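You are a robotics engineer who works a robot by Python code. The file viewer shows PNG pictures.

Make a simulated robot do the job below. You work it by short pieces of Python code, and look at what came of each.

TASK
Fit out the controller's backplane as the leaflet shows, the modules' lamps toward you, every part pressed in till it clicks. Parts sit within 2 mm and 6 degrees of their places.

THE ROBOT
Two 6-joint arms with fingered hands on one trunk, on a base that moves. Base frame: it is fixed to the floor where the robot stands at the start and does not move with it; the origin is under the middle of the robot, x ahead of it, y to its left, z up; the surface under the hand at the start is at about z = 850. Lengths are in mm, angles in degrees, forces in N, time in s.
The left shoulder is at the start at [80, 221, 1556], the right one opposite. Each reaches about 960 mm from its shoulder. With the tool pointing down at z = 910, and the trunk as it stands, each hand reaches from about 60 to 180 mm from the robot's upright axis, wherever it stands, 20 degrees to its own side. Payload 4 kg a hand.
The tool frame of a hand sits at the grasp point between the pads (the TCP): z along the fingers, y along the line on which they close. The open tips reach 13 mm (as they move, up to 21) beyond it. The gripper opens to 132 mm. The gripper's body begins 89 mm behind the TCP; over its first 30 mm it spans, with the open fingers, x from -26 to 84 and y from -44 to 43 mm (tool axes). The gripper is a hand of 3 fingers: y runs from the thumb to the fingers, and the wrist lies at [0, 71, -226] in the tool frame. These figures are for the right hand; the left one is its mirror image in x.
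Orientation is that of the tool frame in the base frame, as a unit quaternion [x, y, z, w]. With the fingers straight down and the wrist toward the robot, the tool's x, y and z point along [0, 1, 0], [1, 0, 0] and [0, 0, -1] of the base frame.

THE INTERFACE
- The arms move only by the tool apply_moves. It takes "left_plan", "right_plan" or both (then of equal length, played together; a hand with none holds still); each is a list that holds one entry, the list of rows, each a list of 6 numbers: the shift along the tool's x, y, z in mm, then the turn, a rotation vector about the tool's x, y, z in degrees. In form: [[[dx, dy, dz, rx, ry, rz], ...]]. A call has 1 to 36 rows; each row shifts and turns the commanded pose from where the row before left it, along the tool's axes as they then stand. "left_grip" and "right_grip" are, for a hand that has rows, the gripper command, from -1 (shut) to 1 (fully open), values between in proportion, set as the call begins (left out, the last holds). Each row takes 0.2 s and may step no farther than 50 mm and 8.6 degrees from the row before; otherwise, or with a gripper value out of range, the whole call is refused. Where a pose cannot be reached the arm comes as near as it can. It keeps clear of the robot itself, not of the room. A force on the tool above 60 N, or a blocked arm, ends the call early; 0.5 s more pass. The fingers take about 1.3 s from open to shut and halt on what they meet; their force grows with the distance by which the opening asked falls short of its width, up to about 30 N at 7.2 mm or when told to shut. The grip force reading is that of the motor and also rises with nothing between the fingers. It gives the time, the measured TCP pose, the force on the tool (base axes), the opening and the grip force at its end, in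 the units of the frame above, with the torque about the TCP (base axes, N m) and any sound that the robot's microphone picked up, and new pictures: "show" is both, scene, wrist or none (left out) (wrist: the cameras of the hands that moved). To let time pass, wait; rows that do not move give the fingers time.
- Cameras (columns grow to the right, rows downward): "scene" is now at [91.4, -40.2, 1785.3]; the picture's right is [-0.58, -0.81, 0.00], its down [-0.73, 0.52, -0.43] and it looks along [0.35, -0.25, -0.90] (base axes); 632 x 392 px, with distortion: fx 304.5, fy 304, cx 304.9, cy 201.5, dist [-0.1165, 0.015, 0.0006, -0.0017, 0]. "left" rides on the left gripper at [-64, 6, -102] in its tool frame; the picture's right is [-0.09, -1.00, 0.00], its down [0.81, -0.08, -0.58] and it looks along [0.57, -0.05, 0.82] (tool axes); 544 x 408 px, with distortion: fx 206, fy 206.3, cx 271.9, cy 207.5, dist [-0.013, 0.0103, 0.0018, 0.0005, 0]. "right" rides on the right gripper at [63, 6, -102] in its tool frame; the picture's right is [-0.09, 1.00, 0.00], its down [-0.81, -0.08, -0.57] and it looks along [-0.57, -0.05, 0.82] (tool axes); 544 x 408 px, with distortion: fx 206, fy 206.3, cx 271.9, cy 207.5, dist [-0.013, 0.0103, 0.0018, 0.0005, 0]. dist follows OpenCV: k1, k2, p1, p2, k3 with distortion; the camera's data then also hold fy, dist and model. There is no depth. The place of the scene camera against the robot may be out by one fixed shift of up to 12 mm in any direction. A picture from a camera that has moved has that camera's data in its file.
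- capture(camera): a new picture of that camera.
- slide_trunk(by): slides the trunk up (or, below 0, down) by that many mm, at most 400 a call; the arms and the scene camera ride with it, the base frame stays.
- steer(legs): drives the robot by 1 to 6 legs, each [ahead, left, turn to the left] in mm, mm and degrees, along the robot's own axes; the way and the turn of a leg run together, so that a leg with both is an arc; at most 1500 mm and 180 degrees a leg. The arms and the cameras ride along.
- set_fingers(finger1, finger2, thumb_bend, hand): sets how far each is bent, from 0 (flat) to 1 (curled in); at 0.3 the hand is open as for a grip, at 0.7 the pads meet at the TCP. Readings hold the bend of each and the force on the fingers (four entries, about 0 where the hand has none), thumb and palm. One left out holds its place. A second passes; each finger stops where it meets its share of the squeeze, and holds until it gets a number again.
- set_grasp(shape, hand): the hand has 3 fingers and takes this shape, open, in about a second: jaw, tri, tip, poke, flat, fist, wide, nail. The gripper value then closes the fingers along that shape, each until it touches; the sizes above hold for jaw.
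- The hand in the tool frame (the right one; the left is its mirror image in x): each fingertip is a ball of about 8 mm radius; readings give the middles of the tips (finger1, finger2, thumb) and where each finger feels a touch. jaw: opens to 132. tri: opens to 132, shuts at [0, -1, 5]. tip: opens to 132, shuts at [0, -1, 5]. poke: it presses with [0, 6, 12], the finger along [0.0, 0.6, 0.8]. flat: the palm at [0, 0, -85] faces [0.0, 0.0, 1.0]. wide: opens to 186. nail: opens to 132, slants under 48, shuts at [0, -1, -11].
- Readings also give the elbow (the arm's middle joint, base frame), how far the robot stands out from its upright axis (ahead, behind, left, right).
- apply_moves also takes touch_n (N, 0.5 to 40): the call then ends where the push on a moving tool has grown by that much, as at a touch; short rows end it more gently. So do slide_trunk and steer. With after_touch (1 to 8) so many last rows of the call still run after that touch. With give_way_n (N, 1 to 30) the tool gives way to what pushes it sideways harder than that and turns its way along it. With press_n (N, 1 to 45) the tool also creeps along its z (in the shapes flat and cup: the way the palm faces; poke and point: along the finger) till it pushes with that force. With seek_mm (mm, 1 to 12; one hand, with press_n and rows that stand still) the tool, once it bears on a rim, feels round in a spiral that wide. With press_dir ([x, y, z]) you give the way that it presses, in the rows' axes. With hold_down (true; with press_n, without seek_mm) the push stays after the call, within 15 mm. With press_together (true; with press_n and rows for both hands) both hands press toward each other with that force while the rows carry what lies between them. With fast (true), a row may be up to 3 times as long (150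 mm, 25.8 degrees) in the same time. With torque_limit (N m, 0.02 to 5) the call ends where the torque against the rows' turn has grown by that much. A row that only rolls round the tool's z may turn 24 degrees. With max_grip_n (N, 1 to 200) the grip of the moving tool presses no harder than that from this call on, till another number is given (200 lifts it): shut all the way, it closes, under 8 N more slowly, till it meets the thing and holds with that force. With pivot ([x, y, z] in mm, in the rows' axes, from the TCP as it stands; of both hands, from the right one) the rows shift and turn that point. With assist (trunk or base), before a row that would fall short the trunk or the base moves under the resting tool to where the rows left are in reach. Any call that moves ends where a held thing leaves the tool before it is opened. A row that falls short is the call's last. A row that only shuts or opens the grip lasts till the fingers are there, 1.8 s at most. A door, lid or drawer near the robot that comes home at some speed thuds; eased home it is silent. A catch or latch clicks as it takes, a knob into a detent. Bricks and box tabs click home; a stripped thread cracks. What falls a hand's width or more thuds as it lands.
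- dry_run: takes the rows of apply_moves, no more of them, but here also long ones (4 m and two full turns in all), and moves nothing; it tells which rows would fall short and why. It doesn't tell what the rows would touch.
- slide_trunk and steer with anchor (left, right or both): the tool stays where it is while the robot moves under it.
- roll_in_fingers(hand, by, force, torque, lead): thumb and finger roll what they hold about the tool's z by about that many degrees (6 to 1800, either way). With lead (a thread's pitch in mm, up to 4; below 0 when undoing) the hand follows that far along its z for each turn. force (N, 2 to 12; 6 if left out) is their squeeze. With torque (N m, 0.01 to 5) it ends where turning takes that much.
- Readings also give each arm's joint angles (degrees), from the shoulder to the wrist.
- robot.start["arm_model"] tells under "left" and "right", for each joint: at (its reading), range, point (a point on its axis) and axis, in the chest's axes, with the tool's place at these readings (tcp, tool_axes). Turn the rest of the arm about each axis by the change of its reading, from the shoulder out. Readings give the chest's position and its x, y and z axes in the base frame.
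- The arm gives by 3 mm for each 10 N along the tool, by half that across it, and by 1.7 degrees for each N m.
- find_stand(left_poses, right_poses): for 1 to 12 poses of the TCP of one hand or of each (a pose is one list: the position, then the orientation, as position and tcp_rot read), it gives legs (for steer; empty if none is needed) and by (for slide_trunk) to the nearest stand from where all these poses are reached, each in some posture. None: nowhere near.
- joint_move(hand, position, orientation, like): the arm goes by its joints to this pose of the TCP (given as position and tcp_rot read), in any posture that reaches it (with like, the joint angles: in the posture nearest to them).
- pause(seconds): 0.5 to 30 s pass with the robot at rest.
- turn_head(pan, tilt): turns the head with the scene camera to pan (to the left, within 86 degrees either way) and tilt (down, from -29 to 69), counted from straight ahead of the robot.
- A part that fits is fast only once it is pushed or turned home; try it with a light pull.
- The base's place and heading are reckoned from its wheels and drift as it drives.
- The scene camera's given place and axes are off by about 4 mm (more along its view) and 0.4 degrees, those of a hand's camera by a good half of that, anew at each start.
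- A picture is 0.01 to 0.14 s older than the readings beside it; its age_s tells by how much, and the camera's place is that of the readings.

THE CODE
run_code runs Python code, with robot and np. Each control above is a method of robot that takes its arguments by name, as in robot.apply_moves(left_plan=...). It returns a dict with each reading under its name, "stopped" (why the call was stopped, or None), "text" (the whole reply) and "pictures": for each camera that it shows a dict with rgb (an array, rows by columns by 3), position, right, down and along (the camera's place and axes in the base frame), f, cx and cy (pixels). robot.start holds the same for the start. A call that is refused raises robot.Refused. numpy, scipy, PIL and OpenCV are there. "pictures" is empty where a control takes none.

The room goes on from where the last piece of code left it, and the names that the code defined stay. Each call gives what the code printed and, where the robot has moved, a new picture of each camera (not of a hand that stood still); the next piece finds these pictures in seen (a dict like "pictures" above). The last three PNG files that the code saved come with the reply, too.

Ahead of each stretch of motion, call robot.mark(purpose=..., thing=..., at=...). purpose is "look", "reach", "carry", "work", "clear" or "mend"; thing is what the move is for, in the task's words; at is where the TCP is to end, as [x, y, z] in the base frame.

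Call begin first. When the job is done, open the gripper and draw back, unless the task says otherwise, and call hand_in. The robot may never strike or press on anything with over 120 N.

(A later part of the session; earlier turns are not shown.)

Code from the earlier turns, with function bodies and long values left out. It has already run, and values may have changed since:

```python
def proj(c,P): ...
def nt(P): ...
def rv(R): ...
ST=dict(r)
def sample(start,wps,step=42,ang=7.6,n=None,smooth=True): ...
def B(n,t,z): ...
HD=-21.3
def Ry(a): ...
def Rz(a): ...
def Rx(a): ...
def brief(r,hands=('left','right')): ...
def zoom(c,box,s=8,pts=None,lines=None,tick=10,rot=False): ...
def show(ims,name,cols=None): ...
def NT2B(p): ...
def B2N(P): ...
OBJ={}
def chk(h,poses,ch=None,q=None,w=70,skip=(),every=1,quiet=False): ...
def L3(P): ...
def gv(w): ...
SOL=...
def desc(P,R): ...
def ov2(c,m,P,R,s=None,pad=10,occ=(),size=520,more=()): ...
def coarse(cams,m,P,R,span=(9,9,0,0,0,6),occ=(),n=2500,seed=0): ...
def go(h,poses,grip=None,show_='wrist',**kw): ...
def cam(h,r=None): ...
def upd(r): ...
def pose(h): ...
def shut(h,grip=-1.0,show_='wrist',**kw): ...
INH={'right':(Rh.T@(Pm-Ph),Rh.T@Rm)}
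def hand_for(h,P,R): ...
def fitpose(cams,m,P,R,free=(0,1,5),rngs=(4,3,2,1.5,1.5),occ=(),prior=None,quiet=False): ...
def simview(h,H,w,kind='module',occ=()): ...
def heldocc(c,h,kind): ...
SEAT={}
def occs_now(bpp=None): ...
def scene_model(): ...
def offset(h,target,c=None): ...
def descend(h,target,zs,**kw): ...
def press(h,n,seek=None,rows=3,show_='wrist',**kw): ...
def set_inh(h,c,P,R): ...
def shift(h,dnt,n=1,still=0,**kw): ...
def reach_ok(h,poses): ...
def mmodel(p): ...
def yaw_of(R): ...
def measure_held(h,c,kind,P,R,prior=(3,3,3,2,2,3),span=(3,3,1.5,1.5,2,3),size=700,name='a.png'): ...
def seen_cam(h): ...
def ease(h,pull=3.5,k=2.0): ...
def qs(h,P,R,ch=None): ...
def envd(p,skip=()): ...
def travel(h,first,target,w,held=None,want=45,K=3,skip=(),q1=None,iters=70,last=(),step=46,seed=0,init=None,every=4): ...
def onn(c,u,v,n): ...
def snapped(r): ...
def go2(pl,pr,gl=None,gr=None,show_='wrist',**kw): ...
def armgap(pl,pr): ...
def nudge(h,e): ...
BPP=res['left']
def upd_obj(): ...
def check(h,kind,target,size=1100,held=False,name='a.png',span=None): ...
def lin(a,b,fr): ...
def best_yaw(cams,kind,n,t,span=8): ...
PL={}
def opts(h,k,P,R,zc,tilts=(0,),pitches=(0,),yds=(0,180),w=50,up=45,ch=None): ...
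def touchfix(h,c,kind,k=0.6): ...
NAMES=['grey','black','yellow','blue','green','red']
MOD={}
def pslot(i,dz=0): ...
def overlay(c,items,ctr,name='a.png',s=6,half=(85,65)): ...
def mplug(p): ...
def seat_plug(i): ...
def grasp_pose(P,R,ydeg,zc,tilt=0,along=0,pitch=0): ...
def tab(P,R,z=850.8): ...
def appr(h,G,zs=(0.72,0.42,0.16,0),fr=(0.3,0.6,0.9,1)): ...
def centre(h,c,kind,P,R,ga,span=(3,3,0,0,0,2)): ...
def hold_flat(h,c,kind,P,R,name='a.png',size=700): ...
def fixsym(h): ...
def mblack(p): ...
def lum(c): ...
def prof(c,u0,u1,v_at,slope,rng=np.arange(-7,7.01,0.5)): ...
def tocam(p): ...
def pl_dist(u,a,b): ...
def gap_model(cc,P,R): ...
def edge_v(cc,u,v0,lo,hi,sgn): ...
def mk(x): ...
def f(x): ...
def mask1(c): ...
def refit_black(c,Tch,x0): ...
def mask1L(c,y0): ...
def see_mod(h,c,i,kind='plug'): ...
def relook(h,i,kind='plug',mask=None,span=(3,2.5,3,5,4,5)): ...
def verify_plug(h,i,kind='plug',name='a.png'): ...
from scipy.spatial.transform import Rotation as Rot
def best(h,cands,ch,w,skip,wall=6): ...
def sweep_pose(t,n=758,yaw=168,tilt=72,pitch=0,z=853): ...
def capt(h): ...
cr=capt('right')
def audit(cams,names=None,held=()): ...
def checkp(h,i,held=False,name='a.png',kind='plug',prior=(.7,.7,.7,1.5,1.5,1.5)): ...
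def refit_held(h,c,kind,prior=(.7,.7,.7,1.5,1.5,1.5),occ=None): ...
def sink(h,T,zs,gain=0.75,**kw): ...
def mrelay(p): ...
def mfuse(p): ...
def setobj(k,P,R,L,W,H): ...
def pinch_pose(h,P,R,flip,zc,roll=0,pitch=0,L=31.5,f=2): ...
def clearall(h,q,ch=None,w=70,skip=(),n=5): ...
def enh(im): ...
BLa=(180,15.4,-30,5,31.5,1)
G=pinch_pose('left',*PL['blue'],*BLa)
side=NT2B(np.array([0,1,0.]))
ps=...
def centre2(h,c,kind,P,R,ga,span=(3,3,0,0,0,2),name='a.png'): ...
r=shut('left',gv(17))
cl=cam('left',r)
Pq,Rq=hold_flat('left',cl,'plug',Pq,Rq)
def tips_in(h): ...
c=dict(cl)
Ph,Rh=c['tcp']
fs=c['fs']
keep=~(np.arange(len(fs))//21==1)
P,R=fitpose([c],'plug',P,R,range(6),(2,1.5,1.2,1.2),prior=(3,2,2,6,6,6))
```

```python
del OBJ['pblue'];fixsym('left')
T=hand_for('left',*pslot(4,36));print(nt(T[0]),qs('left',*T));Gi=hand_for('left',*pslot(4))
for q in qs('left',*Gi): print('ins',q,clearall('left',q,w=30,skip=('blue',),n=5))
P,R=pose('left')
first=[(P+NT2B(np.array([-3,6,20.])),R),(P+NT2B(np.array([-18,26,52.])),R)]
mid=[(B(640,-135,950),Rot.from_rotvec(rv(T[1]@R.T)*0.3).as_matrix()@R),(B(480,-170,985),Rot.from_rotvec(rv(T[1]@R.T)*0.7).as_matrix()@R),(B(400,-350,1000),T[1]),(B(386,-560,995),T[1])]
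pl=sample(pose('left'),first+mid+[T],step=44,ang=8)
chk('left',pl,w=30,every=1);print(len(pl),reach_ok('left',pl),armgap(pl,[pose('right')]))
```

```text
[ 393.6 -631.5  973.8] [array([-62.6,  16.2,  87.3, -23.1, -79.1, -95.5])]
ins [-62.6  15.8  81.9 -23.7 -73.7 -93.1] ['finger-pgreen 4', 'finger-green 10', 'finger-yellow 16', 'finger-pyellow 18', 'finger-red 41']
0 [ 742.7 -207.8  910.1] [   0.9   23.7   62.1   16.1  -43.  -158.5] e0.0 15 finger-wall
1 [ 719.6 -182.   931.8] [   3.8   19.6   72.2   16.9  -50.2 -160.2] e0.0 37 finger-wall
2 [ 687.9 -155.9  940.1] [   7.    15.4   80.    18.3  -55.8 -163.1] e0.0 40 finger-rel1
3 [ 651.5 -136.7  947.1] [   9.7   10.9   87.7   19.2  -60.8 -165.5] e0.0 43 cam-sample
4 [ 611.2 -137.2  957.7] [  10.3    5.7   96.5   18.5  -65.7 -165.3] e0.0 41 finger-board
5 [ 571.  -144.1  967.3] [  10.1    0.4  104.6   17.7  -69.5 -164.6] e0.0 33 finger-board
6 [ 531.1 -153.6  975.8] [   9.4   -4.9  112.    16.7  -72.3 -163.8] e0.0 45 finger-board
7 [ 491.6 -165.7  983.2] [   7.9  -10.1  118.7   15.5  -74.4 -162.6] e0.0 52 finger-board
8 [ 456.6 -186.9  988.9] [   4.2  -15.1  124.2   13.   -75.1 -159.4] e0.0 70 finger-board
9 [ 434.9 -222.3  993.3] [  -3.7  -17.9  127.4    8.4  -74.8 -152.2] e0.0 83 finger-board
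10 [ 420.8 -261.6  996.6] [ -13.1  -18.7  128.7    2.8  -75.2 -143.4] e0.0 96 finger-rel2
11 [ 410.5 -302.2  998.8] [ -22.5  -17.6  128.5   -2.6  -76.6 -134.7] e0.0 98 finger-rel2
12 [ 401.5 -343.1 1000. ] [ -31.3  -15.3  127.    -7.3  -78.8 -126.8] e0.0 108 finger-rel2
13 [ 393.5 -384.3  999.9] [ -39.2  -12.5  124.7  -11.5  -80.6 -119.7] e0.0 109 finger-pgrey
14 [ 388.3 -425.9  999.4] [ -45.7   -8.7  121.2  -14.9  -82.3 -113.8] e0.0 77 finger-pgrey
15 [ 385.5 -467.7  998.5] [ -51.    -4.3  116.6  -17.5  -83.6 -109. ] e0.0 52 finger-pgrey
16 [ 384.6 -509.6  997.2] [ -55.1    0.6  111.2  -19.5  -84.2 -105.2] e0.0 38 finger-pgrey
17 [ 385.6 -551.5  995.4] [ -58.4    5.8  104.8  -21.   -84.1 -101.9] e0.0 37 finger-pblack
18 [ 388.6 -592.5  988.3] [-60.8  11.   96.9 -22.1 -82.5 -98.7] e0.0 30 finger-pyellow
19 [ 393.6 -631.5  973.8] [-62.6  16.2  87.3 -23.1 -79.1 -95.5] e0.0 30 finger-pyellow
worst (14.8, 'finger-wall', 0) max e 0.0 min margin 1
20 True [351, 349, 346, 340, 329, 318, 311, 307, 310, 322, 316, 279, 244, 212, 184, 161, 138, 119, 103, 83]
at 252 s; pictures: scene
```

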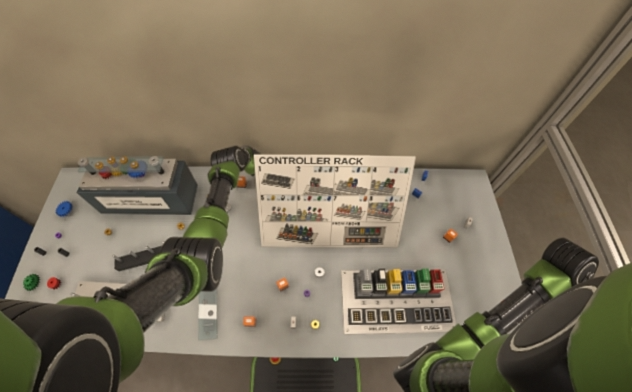

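```python
robot.mark(purpose='carry',thing='blue plug',at=L3(Gi[0]))
r=go('left',pl)
_cam0=cam
def dropfinger(c,k):
    fs=c['fs'];c['fs']=fs[~(np.arange(len(fs))//21==k)];return c
def checkp(h,i,held=True,name='a.png',kind='plug',prior=(.8,.8,.8,2,2,2),drop=None,wide=None):
    c=cam(h,r);cc=dropfinger(dict(c),drop) if drop is not None else c
    if wide:
        o=heldocc(c,h,kind);set_inh(h,c,*coarse([cc],kind,o[1],o[2],wide,occ=occs_now(),n=5000))
    P,R=refit_held(h,cc,kind,prior)
    if held: set_inh(h,c,P,R)
    others=see_mod(h,c,i,kind);T=pslot(i);F=Rz(180);o=heldocc(c,h,kind)
    print('   seen - seat (n,t,z):',np.round(F@T[1].T@(P-T[0]),2).tolist(),np.round(F@np.degrees(rv(T[1].T@R)),2).tolist())
    if name: overlay(cc,[(kind,o[1],o[2],occs_now(),(0,255,0)),('module',*MOD[i],others,(255,0,255))],o[1]+[0,0,8],name)
    tips_in(h);return c
c=checkp('left',4,drop=1,wide=(2,2,2,5,3,3))
```

```text
t 256.2 stopped: None
left pos [ 137.9 -732.5  975.8] F [ 0.  -0.5 -0.1] w 23.4 gf 25.8 q [-63.2  15.8  88.2 -23.6 -79.4 -94.7]
  > left joints allow a turn about the tool's z of: [60.0, -70.0]
  nt [ 393.7 -632.6  976.3] err [ 0.1 -1.2  2.5] rot err [-0.29, -0.14, 0.29]
  inh [-11.5   1.4  17. ]
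  held shift (np.float64(0.0), 0)
fit d [-0.09, 0.07, -0.17, -0.15, 0.99, -0.12] sd [0.35, 0.42, 0.37, 0.6, 0.92, 1.18] n 136 med|res| 0.11
  inh [-11.4   1.2  17.2]
fit d [0.07, 0.1, 0.24, 0.0, -0.02, -0.01] sd [0.07, 0.15, 0.19, 0.09, 0.07, 0.05] n 1602 med|res| 0.14
  bp nt [377.96, -608.98, 850.74] yaw -0.1 tilt(n,t) [-0.0, -0.0]
fit d [-0.16, 0.41, -0.23, -0.32, -0.09, -0.06] sd [0.26, 0.27, 0.25, 0.25, 0.27, 0.41] n 271 med|res| 0.07
   seen - seat (n,t,z): [0.82, -1.7, 39.94] [0.43, 2.42, -1.58]
  tips in part [[21.3, 0.9, 14.2], [-4.2, 14.3, 24.0], [-21.5, -1.0, 15.4]] touch [[16.4, 0.4, 15.1], [-3.5, 7.5, 24.9], [-16.1, -1.8, 15.1]] [19.0, 2.8, 0.0, 0.0, 19.3, 0.0]
at 256 s; pictures: scene, left, a.png
```

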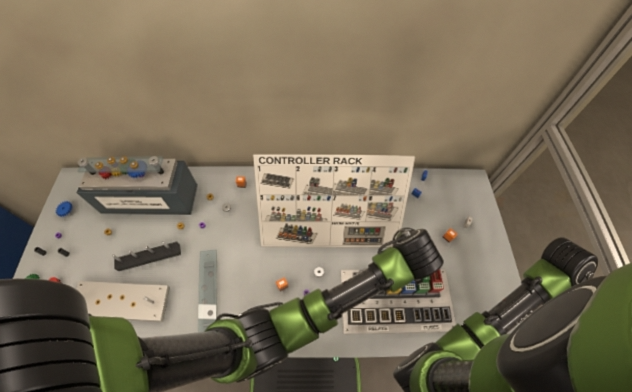

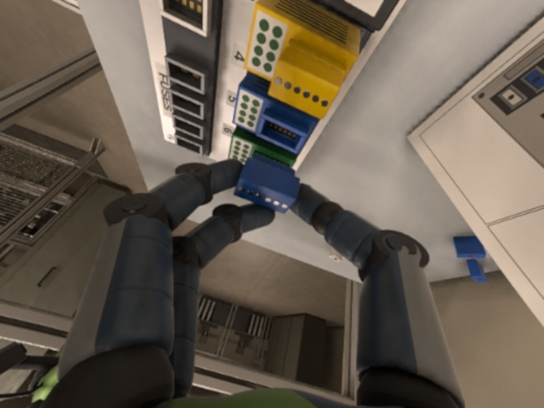

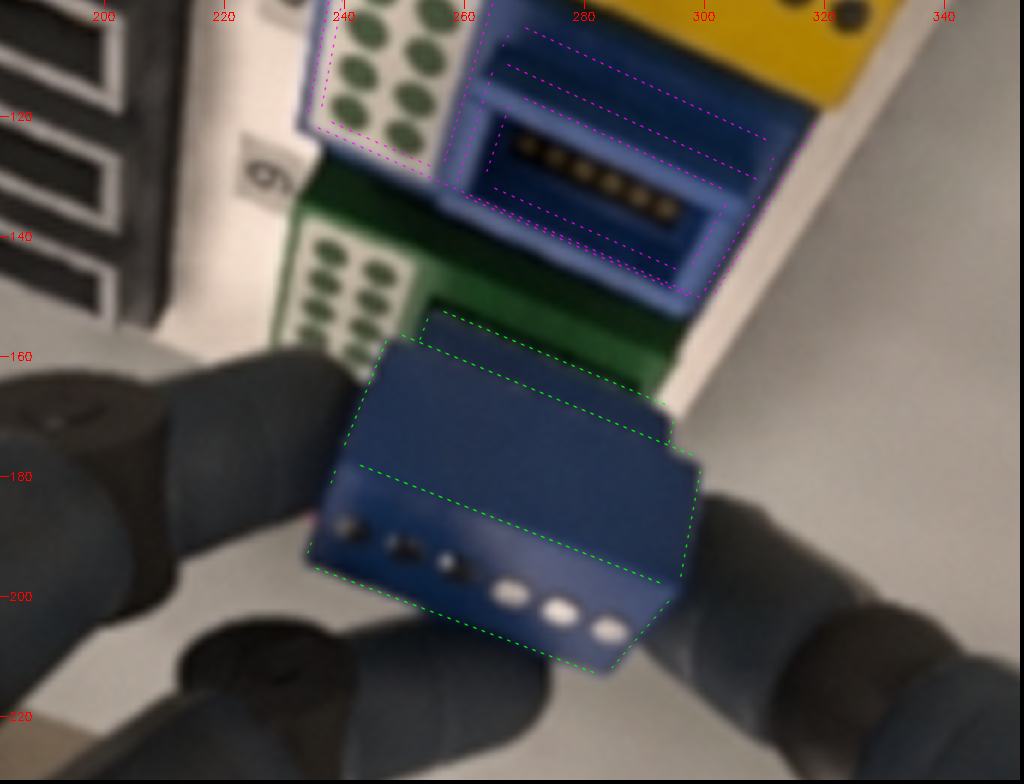

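```python
def see_bp(c,h=None,kind=None,span=None,sig=(5,5,1.0,0.25,0.25,1),n=1500):
    global BPP
    oc=[heldocc(c,h,kind)] if kind else [];m=scene_model();P,R=BPP
    R=Rz(np.degrees(np.arctan2(R[1,0],R[0,0])));P=np.array([P[0],P[1],850.7])
    if span: P,R=coarse([c],m,P,R,span,oc,n=n)
    P,R=fitpose([c],m,P,R,(0,1,2,5),(2,1.6),oc,prior=(5,5,1.5,1),quiet=True)
    BPP=fitpose([c],m,P,R,range(6),(1.5,1.2,1.2),oc,prior=sig);print('  bp',desc(*BPP));return m,oc
def see_mod(h,c,i,kind='plug',span=(3.5,4.5,1.5,0,0,0.5)):
    m,oc=see_bp(c,h,kind,span=span);k=NAMES[i-1];Pb,Rb=BPP
    others=oc+[(SOL[kk],Pb+Rb@p,Rb) for nm,(kk,p) in SEAT.items() if nm!=k]+[(SOL['bp'],Pb,Rb)]
    MOD[i]=fitpose([c],'module',Pb+Rb@SEAT[k][1],Rb,range(6),(1.8,1.5,1.2,1.2),others,prior=(.7,.4,.3,.3,.3,.5));return others
others=see_mod('left',c,4,span=(5,7,2,0,0,1));offset('left',pslot(4),c);o=heldocc(c,'left','plug')
overlay(c,[('module',*MOD[4],others,(0,255,0)),(scene_model(),*BPP,others[:1],(255,0,255))],pslot(4)[0],s=5,half=(110,90))
```

```text
fit d [0.02, 0.04, 0.06, 0.0, -0.03, 0.0] sd [0.07, 0.15, 0.19, 0.09, 0.07, 0.05] n 1604 med|res| 0.14
  bp nt [377.97, -608.97, 850.77] yaw -0.1 tilt(n,t) [-0.0, -0.0]
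fit d [-0.18, 0.42, -0.24, -0.33, -0.09, -0.08] sd [0.26, 0.27, 0.25, 0.25, 0.28, 0.41] n 271 med|res| 0.08
  part - seat: d [-0.84, 1.71, 39.92] rot [-0.43, -2.42, -1.56]
at 256 s; pictures: a.png
```

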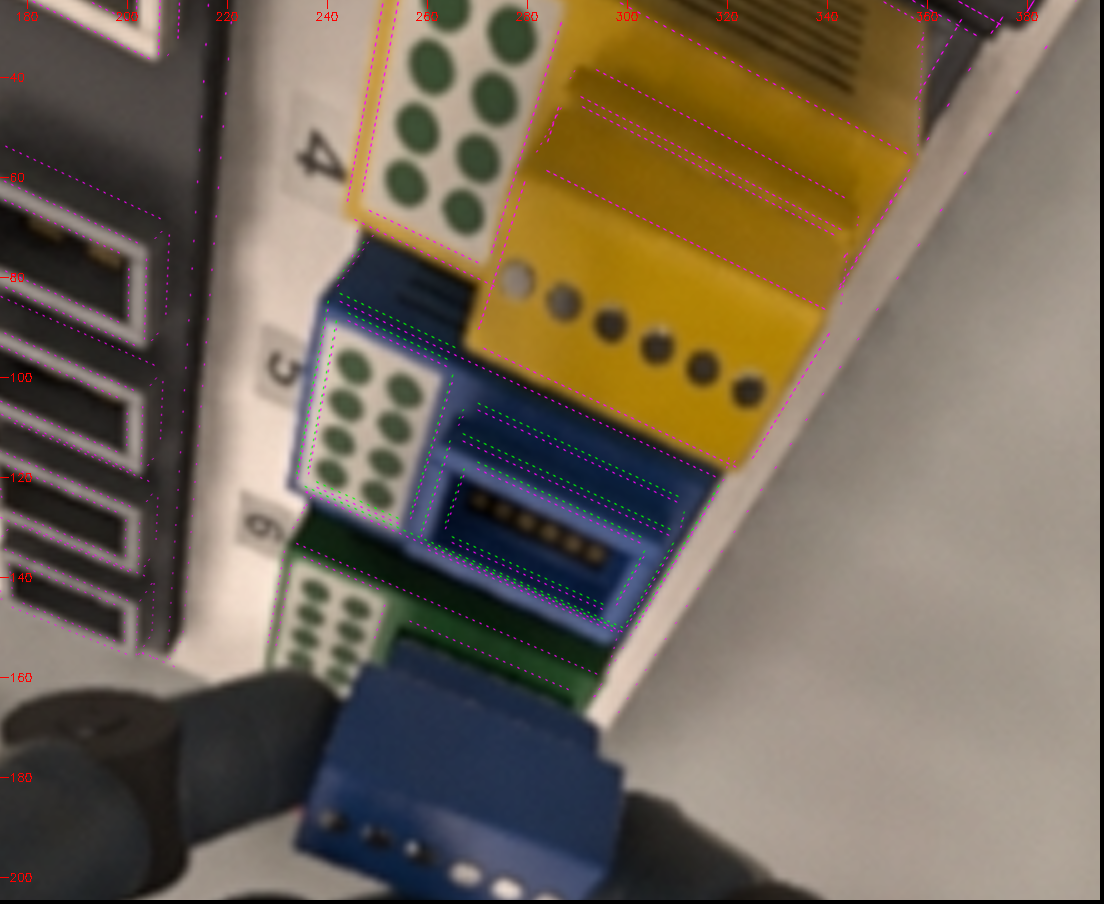

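```python
def inbp(c,bpp):
    # the camera expressed in the backplane's own frame
    P,R=bpp;d=dict(c);d['position']=R.T@(np.array(c['position'])-P)
    for k in ('right','down','along'): d[k]=R.T@np.array(c[k])
    if 'fs' in c: d['fs']=np.c_[(c['fs'][:,:3]-P)@R,c['fs'][:,3]]
    return d
def fit_bp_only(c,P,R,oc):
    m=SOL['bp'];o2=list(oc)+occs_now((P,R))
    return fitpose([c],m,P,R,range(6),(1.8,1.5,1.2,1.2),o2,prior=(5,5,1.5,.3,.3,1),quiet=True)
BPs=BPP
V=[];hg=(SOL['plug'],)+tuple(cr['tcp'][0]+cr['tcp'][1]@np.array([-1.9,0.7,20.1]) if k==0 else cr['tcp'][1]@INH['right'][1] for k in (0,1))
sv=SEAT.pop('pgreen');b1=fit_bp_only(cr,B(377.3,-611.37,851.35),Rz(HD-0.2),[hg]);SEAT['pgreen']=sv
b2=fit_bp_only(c,*BPs,[heldocc(c,'left','plug')]);print(desc(*b1),desc(*b2))
V=[inbp(cr,b1),inbp(c,b2)];I3=np.eye(3)
def audit2(V,names,span=(2,2,2,1,1,1)):
    ims=[]
    for nm in names:
        k,p=SEAT[nm];oc=[(SOL[kk],pp,I3) for n2,(kk,pp) in SEAT.items() if n2!=nm and n2!='pgreen']+[(SOL['bp'],np.zeros(3),I3)];kk='bplug' if nm=='pblack' else k
        P,R=coarse(V,kk,p,I3,span,oc,n=1500);P,R=fitpose(V,kk,P,R,range(6),(1.5,1.2,1.2),oc,prior=(1,1,1,1.5,1.5,1.5),quiet=True)
        top=np.array([9,0,59.2]) if k=='module' else np.array([0,0,23.2])
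        print(nm,'foot',np.round(P-p,2),'top',np.round(P+R@top-p-top,2),'rot',np.round(np.degrees(rv(R)),1));ims+=[ov2(v,kk,P,R,occ=oc,size=420) for v in V]
    return ims
ims=audit2(V,['blue','yellow','pyellow']);show(ims,'a.png',cols=4)
```

```text
nt [377.14, -611.53, 850.24] yaw -0.2 tilt(n,t) [0.2, -0.1] nt [378.0, -609.43, 850.55] yaw -0.3 tilt(n,t) [-0.0, -0.0]
blue foot [ 0.1 -0.2  1.8] top [-1.6 -0.1  2. ] rot [-0.  -1.6 -0.1]
yellow foot [-0.3  0.2  0.6] top [-0.1  0.8  0.5] rot [-0.5  0.2  0.4]
pyellow foot [-0.7  0.   1.3] top [-1.1  0.3  1.3] rot [-0.6 -1.   1.5]
at 256 s; pictures: a.png
```

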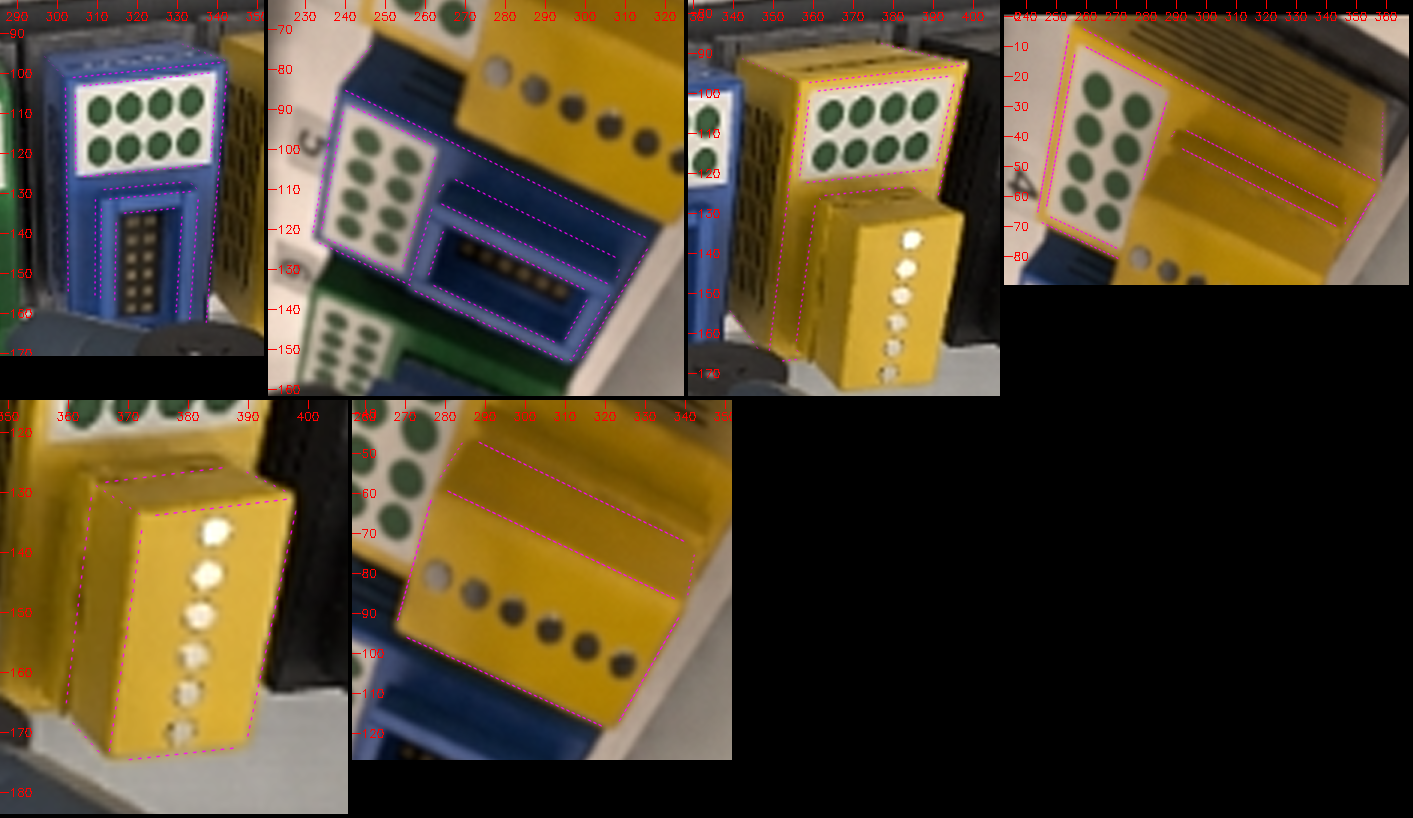

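```python
MOFF={4:(np.array([0.2,-0.3,1.4]),Ry(-1.6))}
def see_mod(h,c,i,kind='plug',span=(3,3.5,1.5,0,0,0.5)):
    m,oc=see_bp(c,h,kind,span=span);k=NAMES[i-1];Pb,Rb=BPP
    others=oc+[(SOL[kk],Pb+Rb@p,Rb) for nm,(kk,p) in SEAT.items() if nm!=k]+[(SOL['bp'],Pb,Rb)]
    d,Q=MOFF.get(i,(np.zeros(3),I3))
    MOD[i]=fitpose([c],'module',Pb+Rb@(SEAT[k][1]+d),Rb@Q,range(6),(1.8,1.5,1.2,1.2),others,prior=(.7,.4,.5,.3,.4,.5));return others
others=see_mod('left',c,4);offset('left',pslot(4),c)
r=descend('left',pslot(4),[29,19,13,11.5])
c=checkp('left',4,drop=1)
```

```text
fit d [0.02, 0.04, 0.04, 0.0, -0.03, 0.01] sd [0.07, 0.15, 0.19, 0.09, 0.07, 0.05] n 1604 med|res| 0.14
  bp nt [377.97, -608.97, 850.77] yaw -0.1 tilt(n,t) [-0.0, -0.0]
fit d [0.11, -0.12, 0.33, 0.07, -0.05, -0.11] sd [0.29, 0.29, 0.32, 0.24, 0.32, 0.35] n 277 med|res| 0.16
  part - seat: d [-2.81, 0.22, 37.66] rot [-0.01, -3.98, -1.54]
t 257.6 stopped: None
left pos [ 133.9 -731.4  949.8] F [ 0.6 -0.9  0.1] w 23.4 gf 26.1 q [-65.2  14.   85.6 -29.  -75.1 -89.5]
  > left joints allow a turn about the tool's z of: [60.0, -280.0]
  nt [ 391.2 -631.5  949. ] err [ 0.8  0.7 -1.4] rot err [0.11, -0.1, -0.26]
  held shift (np.float64(-0.5), 0)
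fit d [0.13, 0.19, 0.2, 1.33, -0.86, 0.7] sd [0.33, 0.44, 0.38, 0.57, 0.83, 1.12] n 137 med|res| 0.15
  inh [-11.2   0.9  17.1]
fit d [-0.06, 0.05, -0.1, 0.05, 0.05, 0.02] sd [0.08, 0.13, 0.17, 0.07, 0.07, 0.05] n 1504 med|res| 0.15
  bp nt [377.55, -609.33, 849.67] yaw -0.1 tilt(n,t) [0.1, -0.1]
fit d [0.05, -0.26, 0.47, 0.23, -0.05, -0.19] sd [0.28, 0.3, 0.29, 0.24, 0.32, 0.36] n 200 med|res| 0.13
   seen - seat (n,t,z): [1.6, 1.43, 11.12] [-1.44, 0.68, 0.57]
  tips in part [[21.6, -0.2, 14.8], [-4.1, 14.5, 25.0], [-21.5, -0.2, 15.0]] touch [[16.5, 0.7, 14.1], [-3.7, 8.3, 24.1], [-15.9, -0.9, 15.1]] [19.4, 2.5, 0.0, 0.0, 18.7, 0.0]
at 258 s; pictures: scene, left, a.png
```

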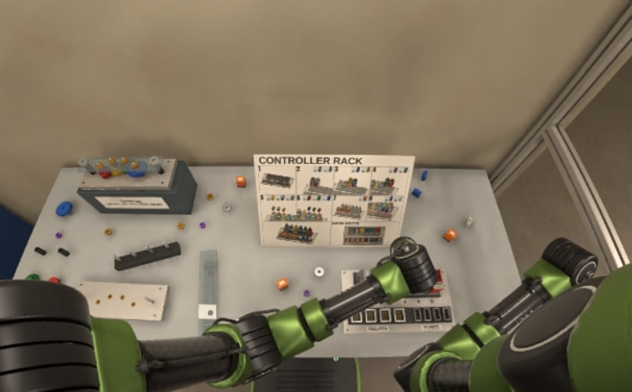

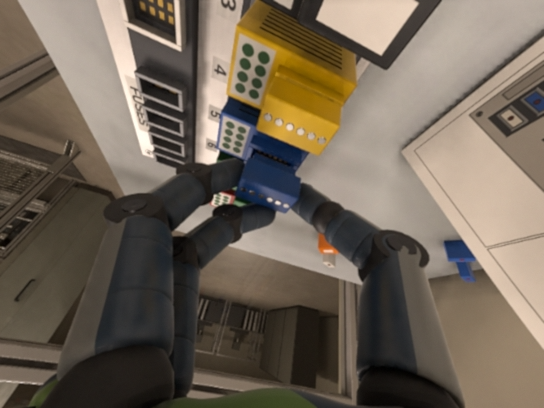

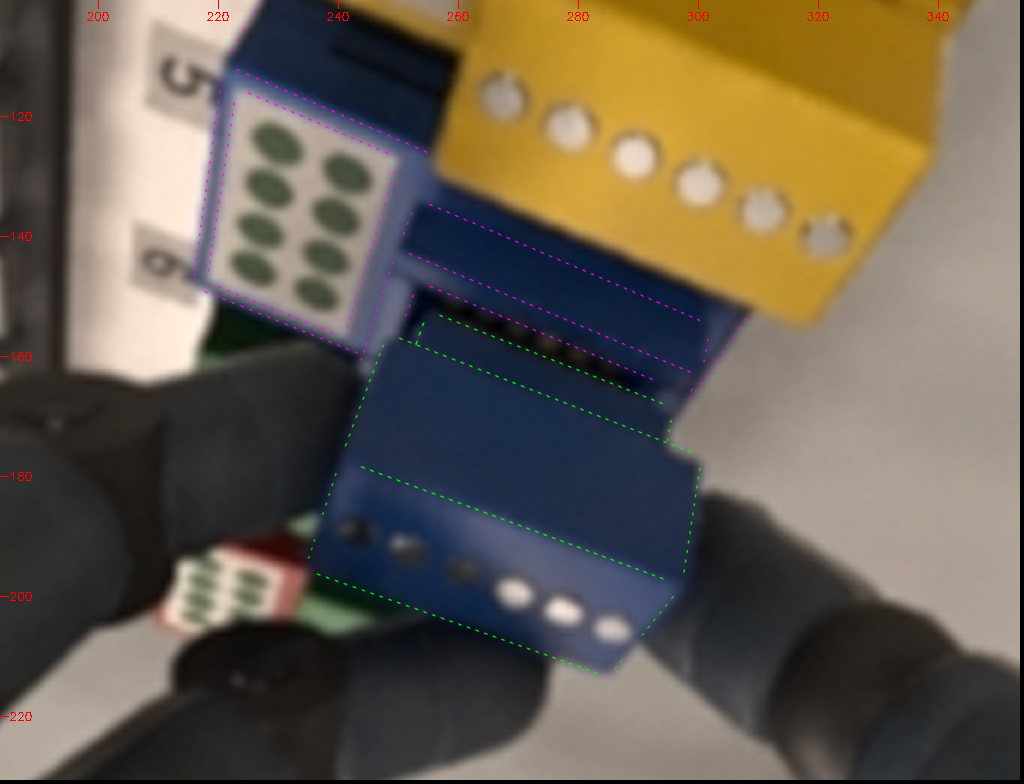

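```python
r=sink('left',pslot(4),[10.8,10.2,9,7.5,6,4.5,3,1.5,0],gain=0.8,touch_n=5)
c=checkp('left',4,drop=1)
```

```text
t 259.7 stopped: stopped in row 8 (left hand): the force on the tool changed by as much as was asked; the commanded pose now lies on the row's line, as far along as the tool got
left pos [ 132.8 -732.7  945.4] F [ 0.1 -1.   1.7] w 22.9 gf 25.6 q [-65.8  14.6  84.4 -30.  -75.2 -89.6]
  > left joints allow a turn about the tool's z of: [60.0, -280.0]
  > stopped in row 8 (left hand): the force on the tool changed by as much as was asked; the commanded pose now lies on the row's line, as far along as the tool got
  nt [ 390.1 -633.9  945.3] err [ 0.1 -0.7  7.5] rot err [-0.31, 0.14, 0.15]
  held shift (np.float64(-1.5), 0.6)
fit d [0.43, -0.03, -0.32, -0.42, -1.03, 0.98] sd [0.42, 0.5, 0.41, 0.64, 1.01, 1.28] n 137 med|res| 0.11
  inh [-11.   -0.2  17.1]
fit d [0.0, 0.24, 0.05, 0.16, 0.01, 0.07] sd [0.07, 0.11, 0.15, 0.06, 0.07, 0.04] n 1648 med|res| 0.17
  bp nt [377.98, -609.76, 850.07] yaw -0.0 tilt(n,t) [0.0, -0.2]
fit d [0.01, 0.18, -0.1, -0.13, 0.06, -0.09] sd [0.28, 0.3, 0.29, 0.25, 0.33, 0.37] n 180 med|res| 0.11
   seen - seat (n,t,z): [1.28, -0.72, 7.63] [0.38, 1.11, 0.95]
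  tips in part [[21.8, -0.8, 14.8], [-0.3, 15.1, 25.1], [-21.0, 0.3, 15.1]] touch [[16.7, 0.2, 14.7], [-0.4, 8.4, 24.0], [-15.3, -0.4, 15.1]] [19.4, 1.4, 0.0, 0.0, 20.0, 0.0]
at 260 s; pictures: scene, left, a.png
```

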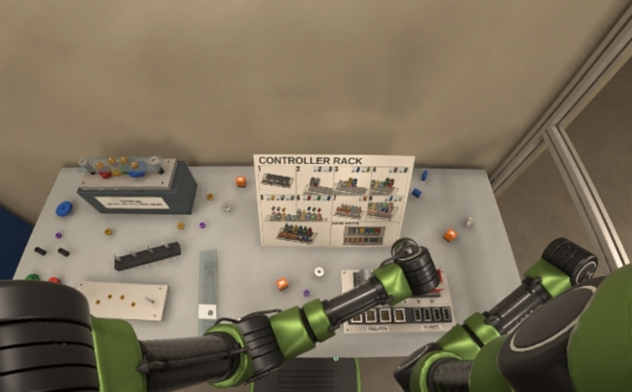

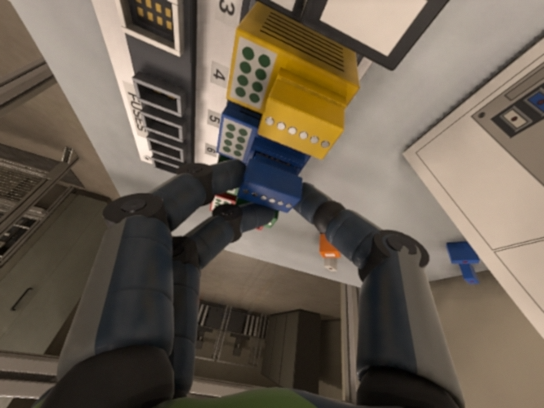

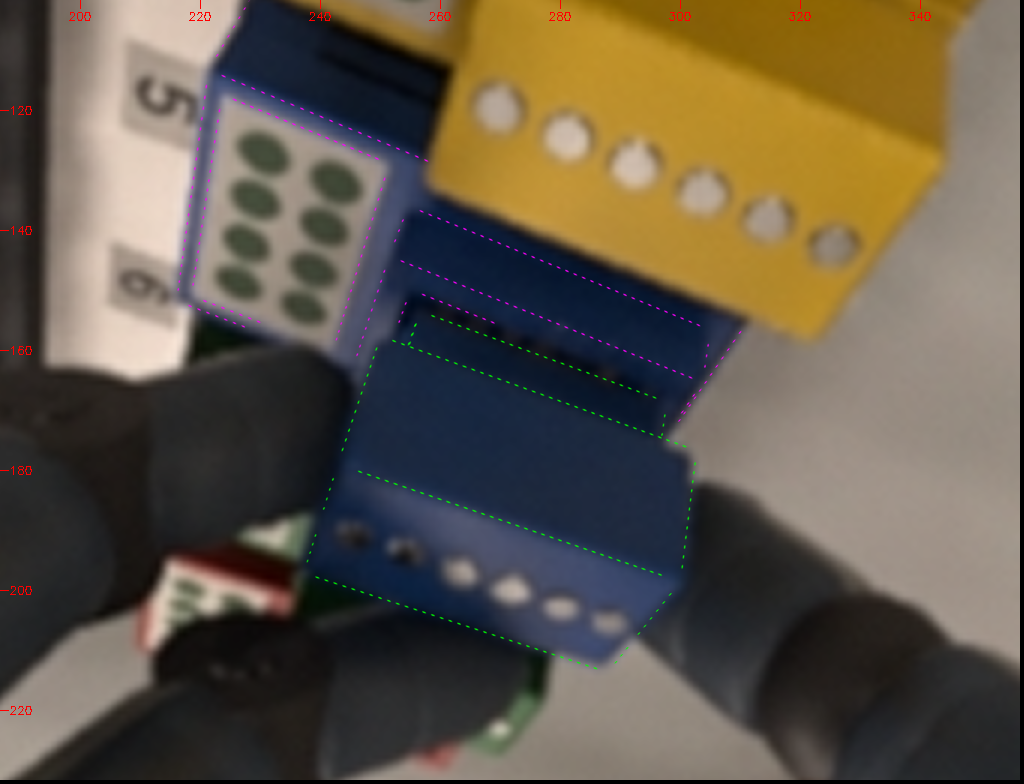

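```python
def slide_in(h,dnt,n=4,still=2,rows=3,**kw):
    P,R=pose(h);d=R.T@NT2B(np.array([dnt[0],dnt[1],0.]))/rows
    a={h+'_plan':[[[float(v) for v in d]+[0.,0.,0.]]*rows+[[0.]*6]*still]}
    r=upd(robot.apply_moves(show='wrist',press_n=n,press_dir=[float(v) for v in R.T@np.array([0,0,-1.])],**a,**kw));brief(r,(h,))
    print('  moved',np.round(B2N(pose(h)[0]-P),1),'F nt',B2N(np.array(r[h+'_force'])));return r
robot.mark(purpose='work',thing='blue plug',at=L3(hand_for('left',*pslot(4))[0]))
r=slide_in('left',(-1.5,0.8))
c=checkp('left',4,drop=1)
```

```text
t 261.1 stopped: None
left pos [ 132.9 -730.7  943.8] F [ 2.6 -2.6  3.4] w 22.7 gf 24.2 q [-65.9  14.3  84.6 -30.1 -75.1 -89.5]
  > left joints allow a turn about the tool's z of: [60.0, -280.0]
  moved [-0.2  2.3 -1.1] F nt [ 3.4 -1.5  3.4]
  held shift (np.float64(0.0), 0)
fit d [0.34, 0.08, -0.05, -0.18, -0.21, -0.14] sd [0.37, 0.51, 0.39, 0.64, 0.95, 1.18] n 118 med|res| 0.10
  inh [-11.1   0.1  17.2]
fit d [0.03, -0.21, -0.03, -0.14, -0.07, -0.05] sd [0.07, 0.12, 0.15, 0.07, 0.07, 0.05] n 1604 med|res| 0.17
  bp nt [377.99, -608.93, 849.02] yaw -0.0 tilt(n,t) [-0.1, 0.1]
fit d [0.07, -0.05, 0.07, 0.03, 0.12, 0.02] sd [0.29, 0.31, 0.3, 0.25, 0.34, 0.4] n 155 med|res| 0.03
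   seen - seat (n,t,z): [0.74, 0.57, 7.23] [0.53, 1.21, 0.76]
  tips in part [[21.5, -0.9, 14.8], [-0.6, 14.9, 25.2], [-22.0, -0.2, 14.2]] touch [[16.4, 0.3, 13.9], [-1.1, 8.3, 23.6], [-15.8, -0.5, 15.3]] [19.2, 1.1, 0.0, 0.0, 21.6, 0.0]
at 261 s; pictures: scene, a.png
```

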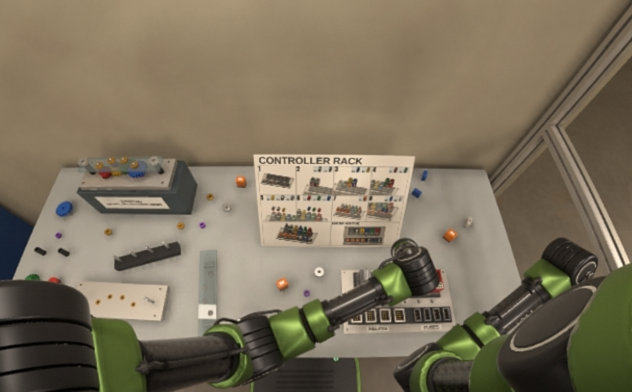

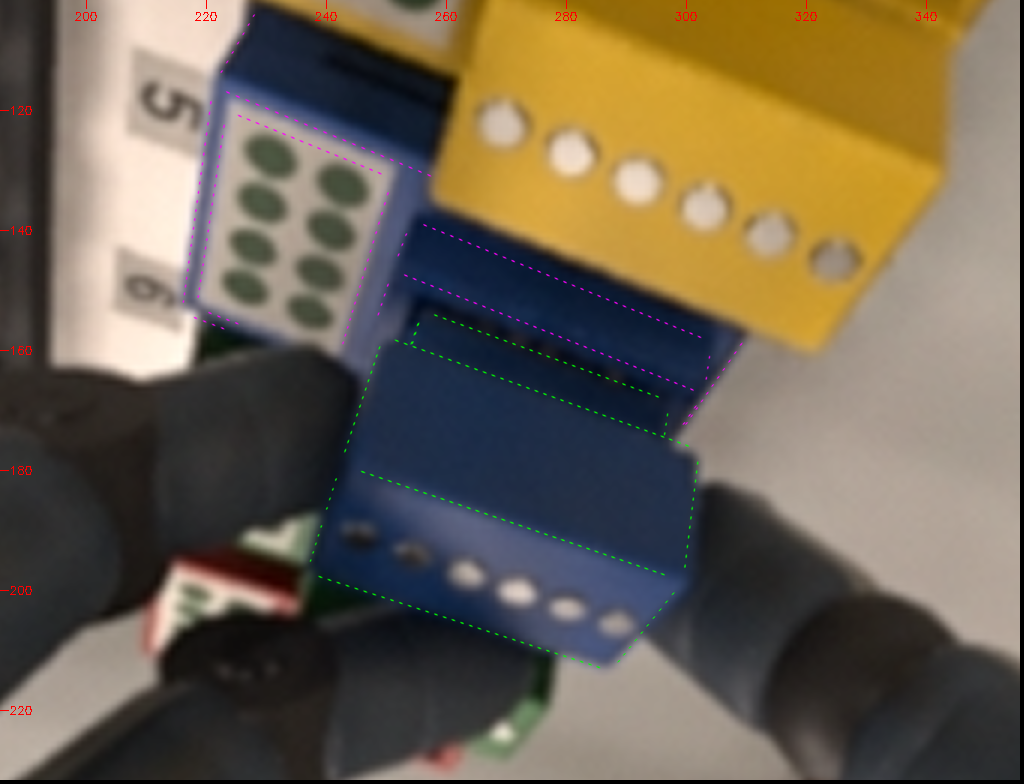

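```python
c=capt('left')
def fit_mod_free(c,i,h,kind='plug'):
    Pb,Rb=BPP;k=NAMES[i-1];others=[heldocc(c,h,kind)]+[(SOL[kk],Pb+Rb@p,Rb) for nm,(kk,p) in SEAT.items() if nm!=k]+[(SOL['bp'],Pb,Rb)]
    P,R=coarse([c],'module',Pb+Rb@(SEAT[k][1]+[0,0,0.7]),Rb,(1,0.3,2,0.2,1.8,0.5),others,n=1500)
    MOD[i]=fitpose([c],'module',P,R,range(6),(1.5,1.2,1.2),others,prior=(.7,.3,.7,.3,.6,.5));print('  module - nominal',Rb.T@(MOD[i][0]-Pb)-SEAT[k][1],np.degrees(rv(Rb.T@MOD[i][1])));return others
m,oc=see_bp(c,'left','plug',span=(3,3.5,2,0,0,0.5),n=3000)
others=fit_mod_free(c,4,'left');P,R=refit_held('left',dropfinger(dict(c),1),'plug');set_inh('left',c,P,R);offset('left',pslot(4),c)
overlay(dropfinger(dict(c),1),[('plug',P,R,(),(0,255,0)),('module',*MOD[4],others,(255,0,255))],P+[0,0,4],s=10,half=(50,40))
u=proj(c,P)[0];show([enh(zoom(c,(u[0]-45,u[1]-30,u[0]+40,u[1]+22),12))],'b.png')
```

```text
fit d [0.03, -0.2, -0.03, -0.13, -0.06, -0.05] sd [0.07, 0.12, 0.16, 0.07, 0.07, 0.05] n 1604 med|res| 0.17
  bp nt [377.98, -608.93, 849.01] yaw -0.0 tilt(n,t) [-0.1, 0.1]
fit d [0.16, 0.08, 0.4, -0.09, -0.26, -0.28] sd [0.37, 0.26, 0.36, 0.25, 0.42, 0.37] n 149 med|res| 0.17
  module - nominal [-0.9  0.3  0.7] [-0.3 -0.2 -0.2]
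  held shift (np.float64(-0.5), 0)
fit d [0.36, 0.23, 0.02, 0.1, -0.03, 0.05] sd [0.33, 0.45, 0.36, 0.59, 0.82, 1.0] n 139 med|res| 0.12
  inh [-10.9   0.   17.2]
  part - seat: d [-0.68, 0.55, 8.19] rot [-0.77, 0.04, 1.03]
at 261 s; pictures: a.png, b.png
```

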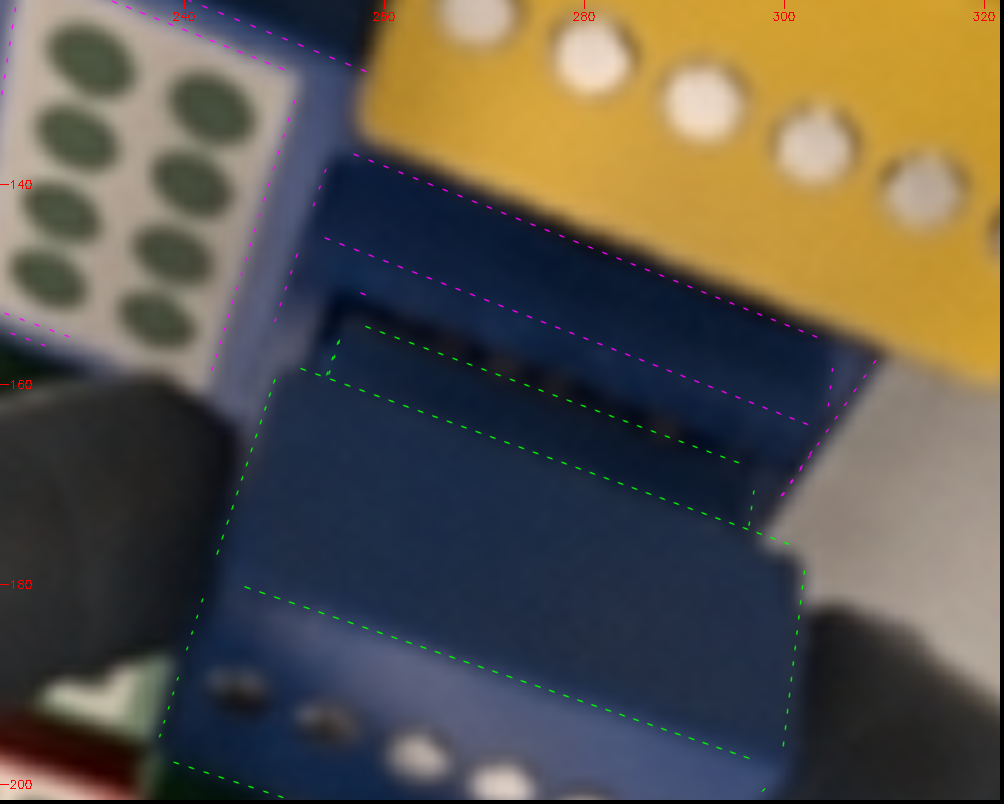

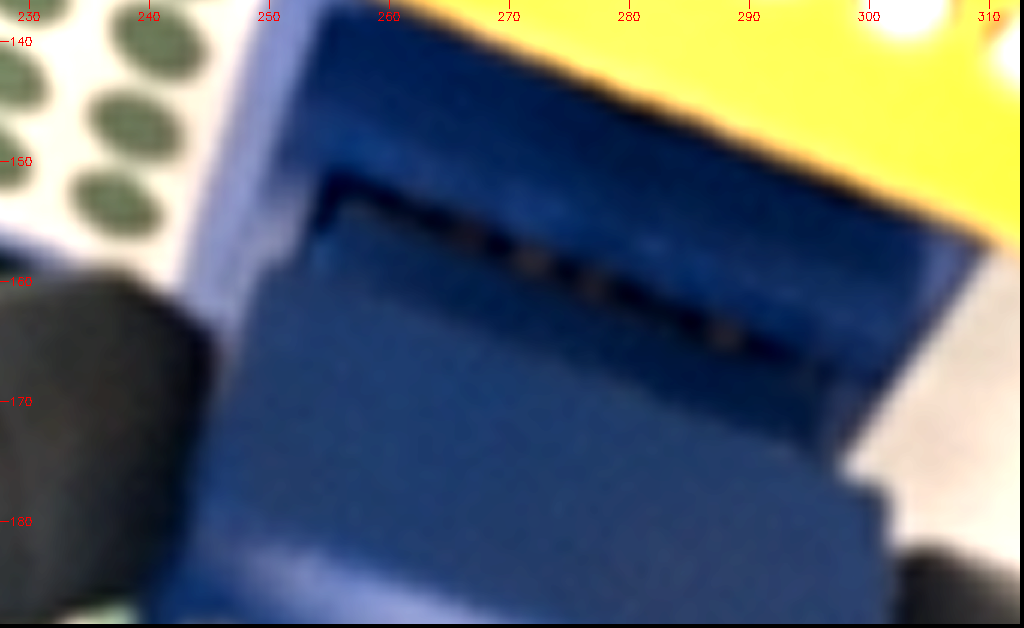

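```python
def hop(h,dn,dt,up=2.5,down=(1.5,1.5,1.5),**kw):
    P,R=pose(h);d=NT2B(np.array([dn,dt,0.]));ps=[(P+d*0.6+[0,0,up],R),(P+d+[0,0,up],R)];z=up
    for s in down: z-=s;ps.append((P+d+[0,0,z],R))
    r=go(h,ps,**kw);print('  F nt',B2N(np.array(r[h+'_force'])));return r
def closeup(h,i,c,drop=None):
    m,oc=see_bp(c,h,'plug',span=(3,3.5,2,0,0,0.5),n=2500);cc=dropfinger(dict(c),drop) if drop is not None else c
    P,R=refit_held(h,cc,'plug',(.8,.8,.8,2,2,2));set_inh(h,c,P,R);others=fit_mod_free(c,i,h);d=offset(h,pslot(i),c);tips_in(h)
    u=proj(c,P)[0];show([enh(zoom(c,(u[0]-45,u[1]-35,u[0]+40,u[1]+45),9))],'b.png');return d
r=hop('left',0,1.4);c=cam('left',r);closeup('left',4,c,1)
```

```text
t 262.6 stopped: None
left pos [ 133.  -728.   943.4] F [ 1.9 -2.1  5.8] w 22.1 gf 23.2 q [-65.8  14.   84.8 -30.1 -74.9 -89.4]
  > left joints allow a turn about the tool's z of: [60.0, -280.0]
  nt [ 389.  -630.   943.5] err [-0.8  0.2  1.3] rot err [-0.05, -0.04, -0.02]
  F nt [ 2.5 -1.3  5.8]
fit d [0.12, 0.22, 0.38, 0.05, -0.15, 0.09] sd [0.06, 0.1, 0.11, 0.06, 0.06, 0.04] n 1601 med|res| 0.18
  bp nt [378.16, -608.95, 851.14] yaw -0.0 tilt(n,t) [-0.2, -0.0]
  held shift (np.float64(-0.5), 0)
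fit d [0.28, 0.49, 0.61, 3.31, -0.18, 0.41] sd [0.38, 0.56, 0.38, 0.67, 0.91, 1.09] n 119 med|res| 0.20
  inh [-10.3  -0.   16.9]
fit d [-0.14, -0.03, -0.03, 0.04, 0.08, 0.12] sd [0.37, 0.27, 0.39, 0.26, 0.43, 0.39] n 122 med|res| 0.09
  module - nominal [ 0.  -0.2  1.3] [-0.1 -1.7 -0.4]
  part - seat: d [-0.58, -1.69, 5.12] rot [2.96, -1.65, 1.66]
  tips in part [[21.8, -0.4, 14.4], [-2.4, 15.7, 22.4], [-21.6, 0.3, 13.8]] touch [[17.0, -0.1, 14.7], [-1.7, 8.0, 23.9], [-15.2, 0.2, 13.7]] [20.9, 0.6, 0.0, 0.0, 23.0, 0.0]
at 263 s; pictures: scene, b.png
```

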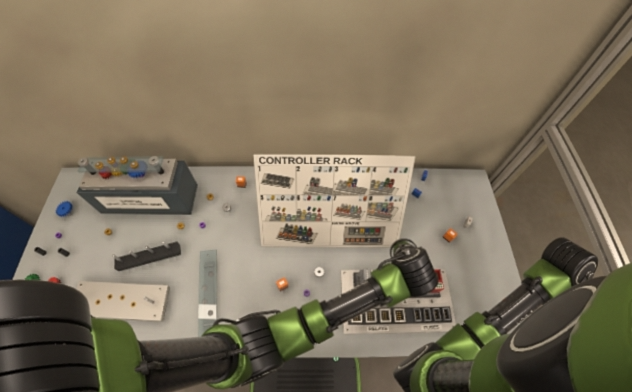

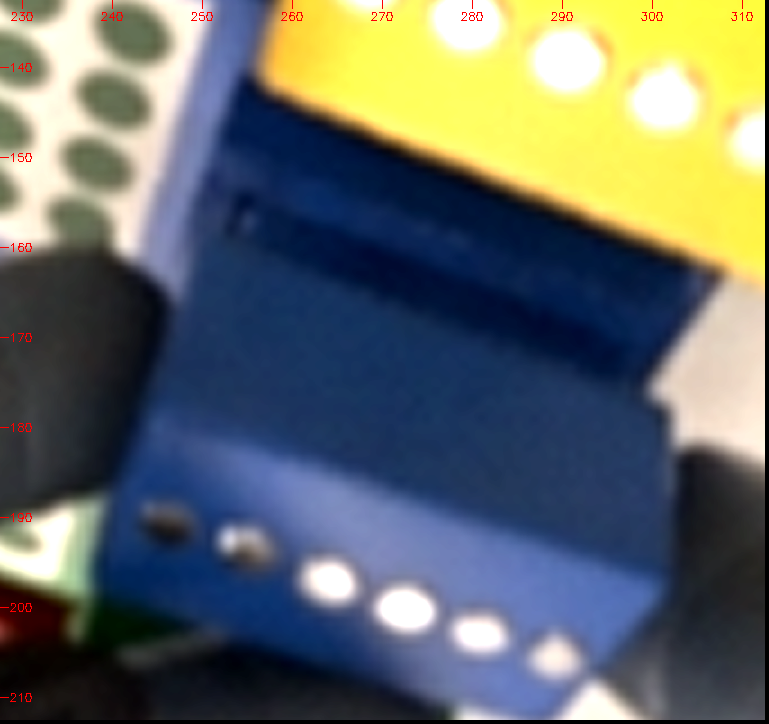

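```python
r=press('left',23,rows=7);print(snapped(r));c=cam('left',r);closeup('left',4,c,1)
```

```text
t 264.7 stopped: None
left pos [ 134.9 -730.5  932.9] F [ 6.7 -3.7 17.2] w 24.1 gf 30.6 q [-65.5  14.4  82.6 -30.1 -72.9 -88.7]
  > left joints allow a turn about the tool's z of: [60.0, -280.0]
  > heard: snap
  moved [ 2.8 -2.1 -9.7] T [0.16, 0.13, -0.1] [('left_mean force', [3.46, -2.57, 14.32]), ('right_mean force', [0.03, -0.04, -0.06])]
True
fit d [0.18, 0.25, 0.34, 0.09, -0.17, 0.08] sd [0.06, 0.09, 0.09, 0.05, 0.05, 0.04] n 1466 med|res| 0.16
  bp nt [377.83, -609.09, 851.38] yaw -0.1 tilt(n,t) [-0.2, -0.1]
  held shift (np.float64(2.5), 1.2)
fit d [0.08, -0.05, -0.09, -0.61, 0.93, -0.8] sd [0.42, 0.65, 0.48, 0.85, 1.06, 1.17] n 87 med|res| 0.12
  inh [-9.4  2.4 16.3]
fit d [-0.02, -0.01, 0.19, 0.0, 0.16, -0.01] sd [0.39, 0.27, 0.4, 0.27, 0.47, 0.45] n 95 med|res| 0.14
  module - nominal [ 1.1  0.1 -1. ] [-0.2 -1.7  0.3]
  part - seat: d [-0.23, 1.84, -1.33] rot [2.53, -0.83, 0.05]
  tips in part [[21.3, -1.5, 12.6], [-5.7, 13.8, 21.8], [-20.9, -0.8, 13.8]] touch [[15.9, -0.6, 13.8], [-4.4, 7.6, 22.7], [-15.5, -0.5, 14.5]] [21.2, 4.0, 0.1, 0.0, 31.3, 0.0]
at 265 s; pictures: scene, left, b.png
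```

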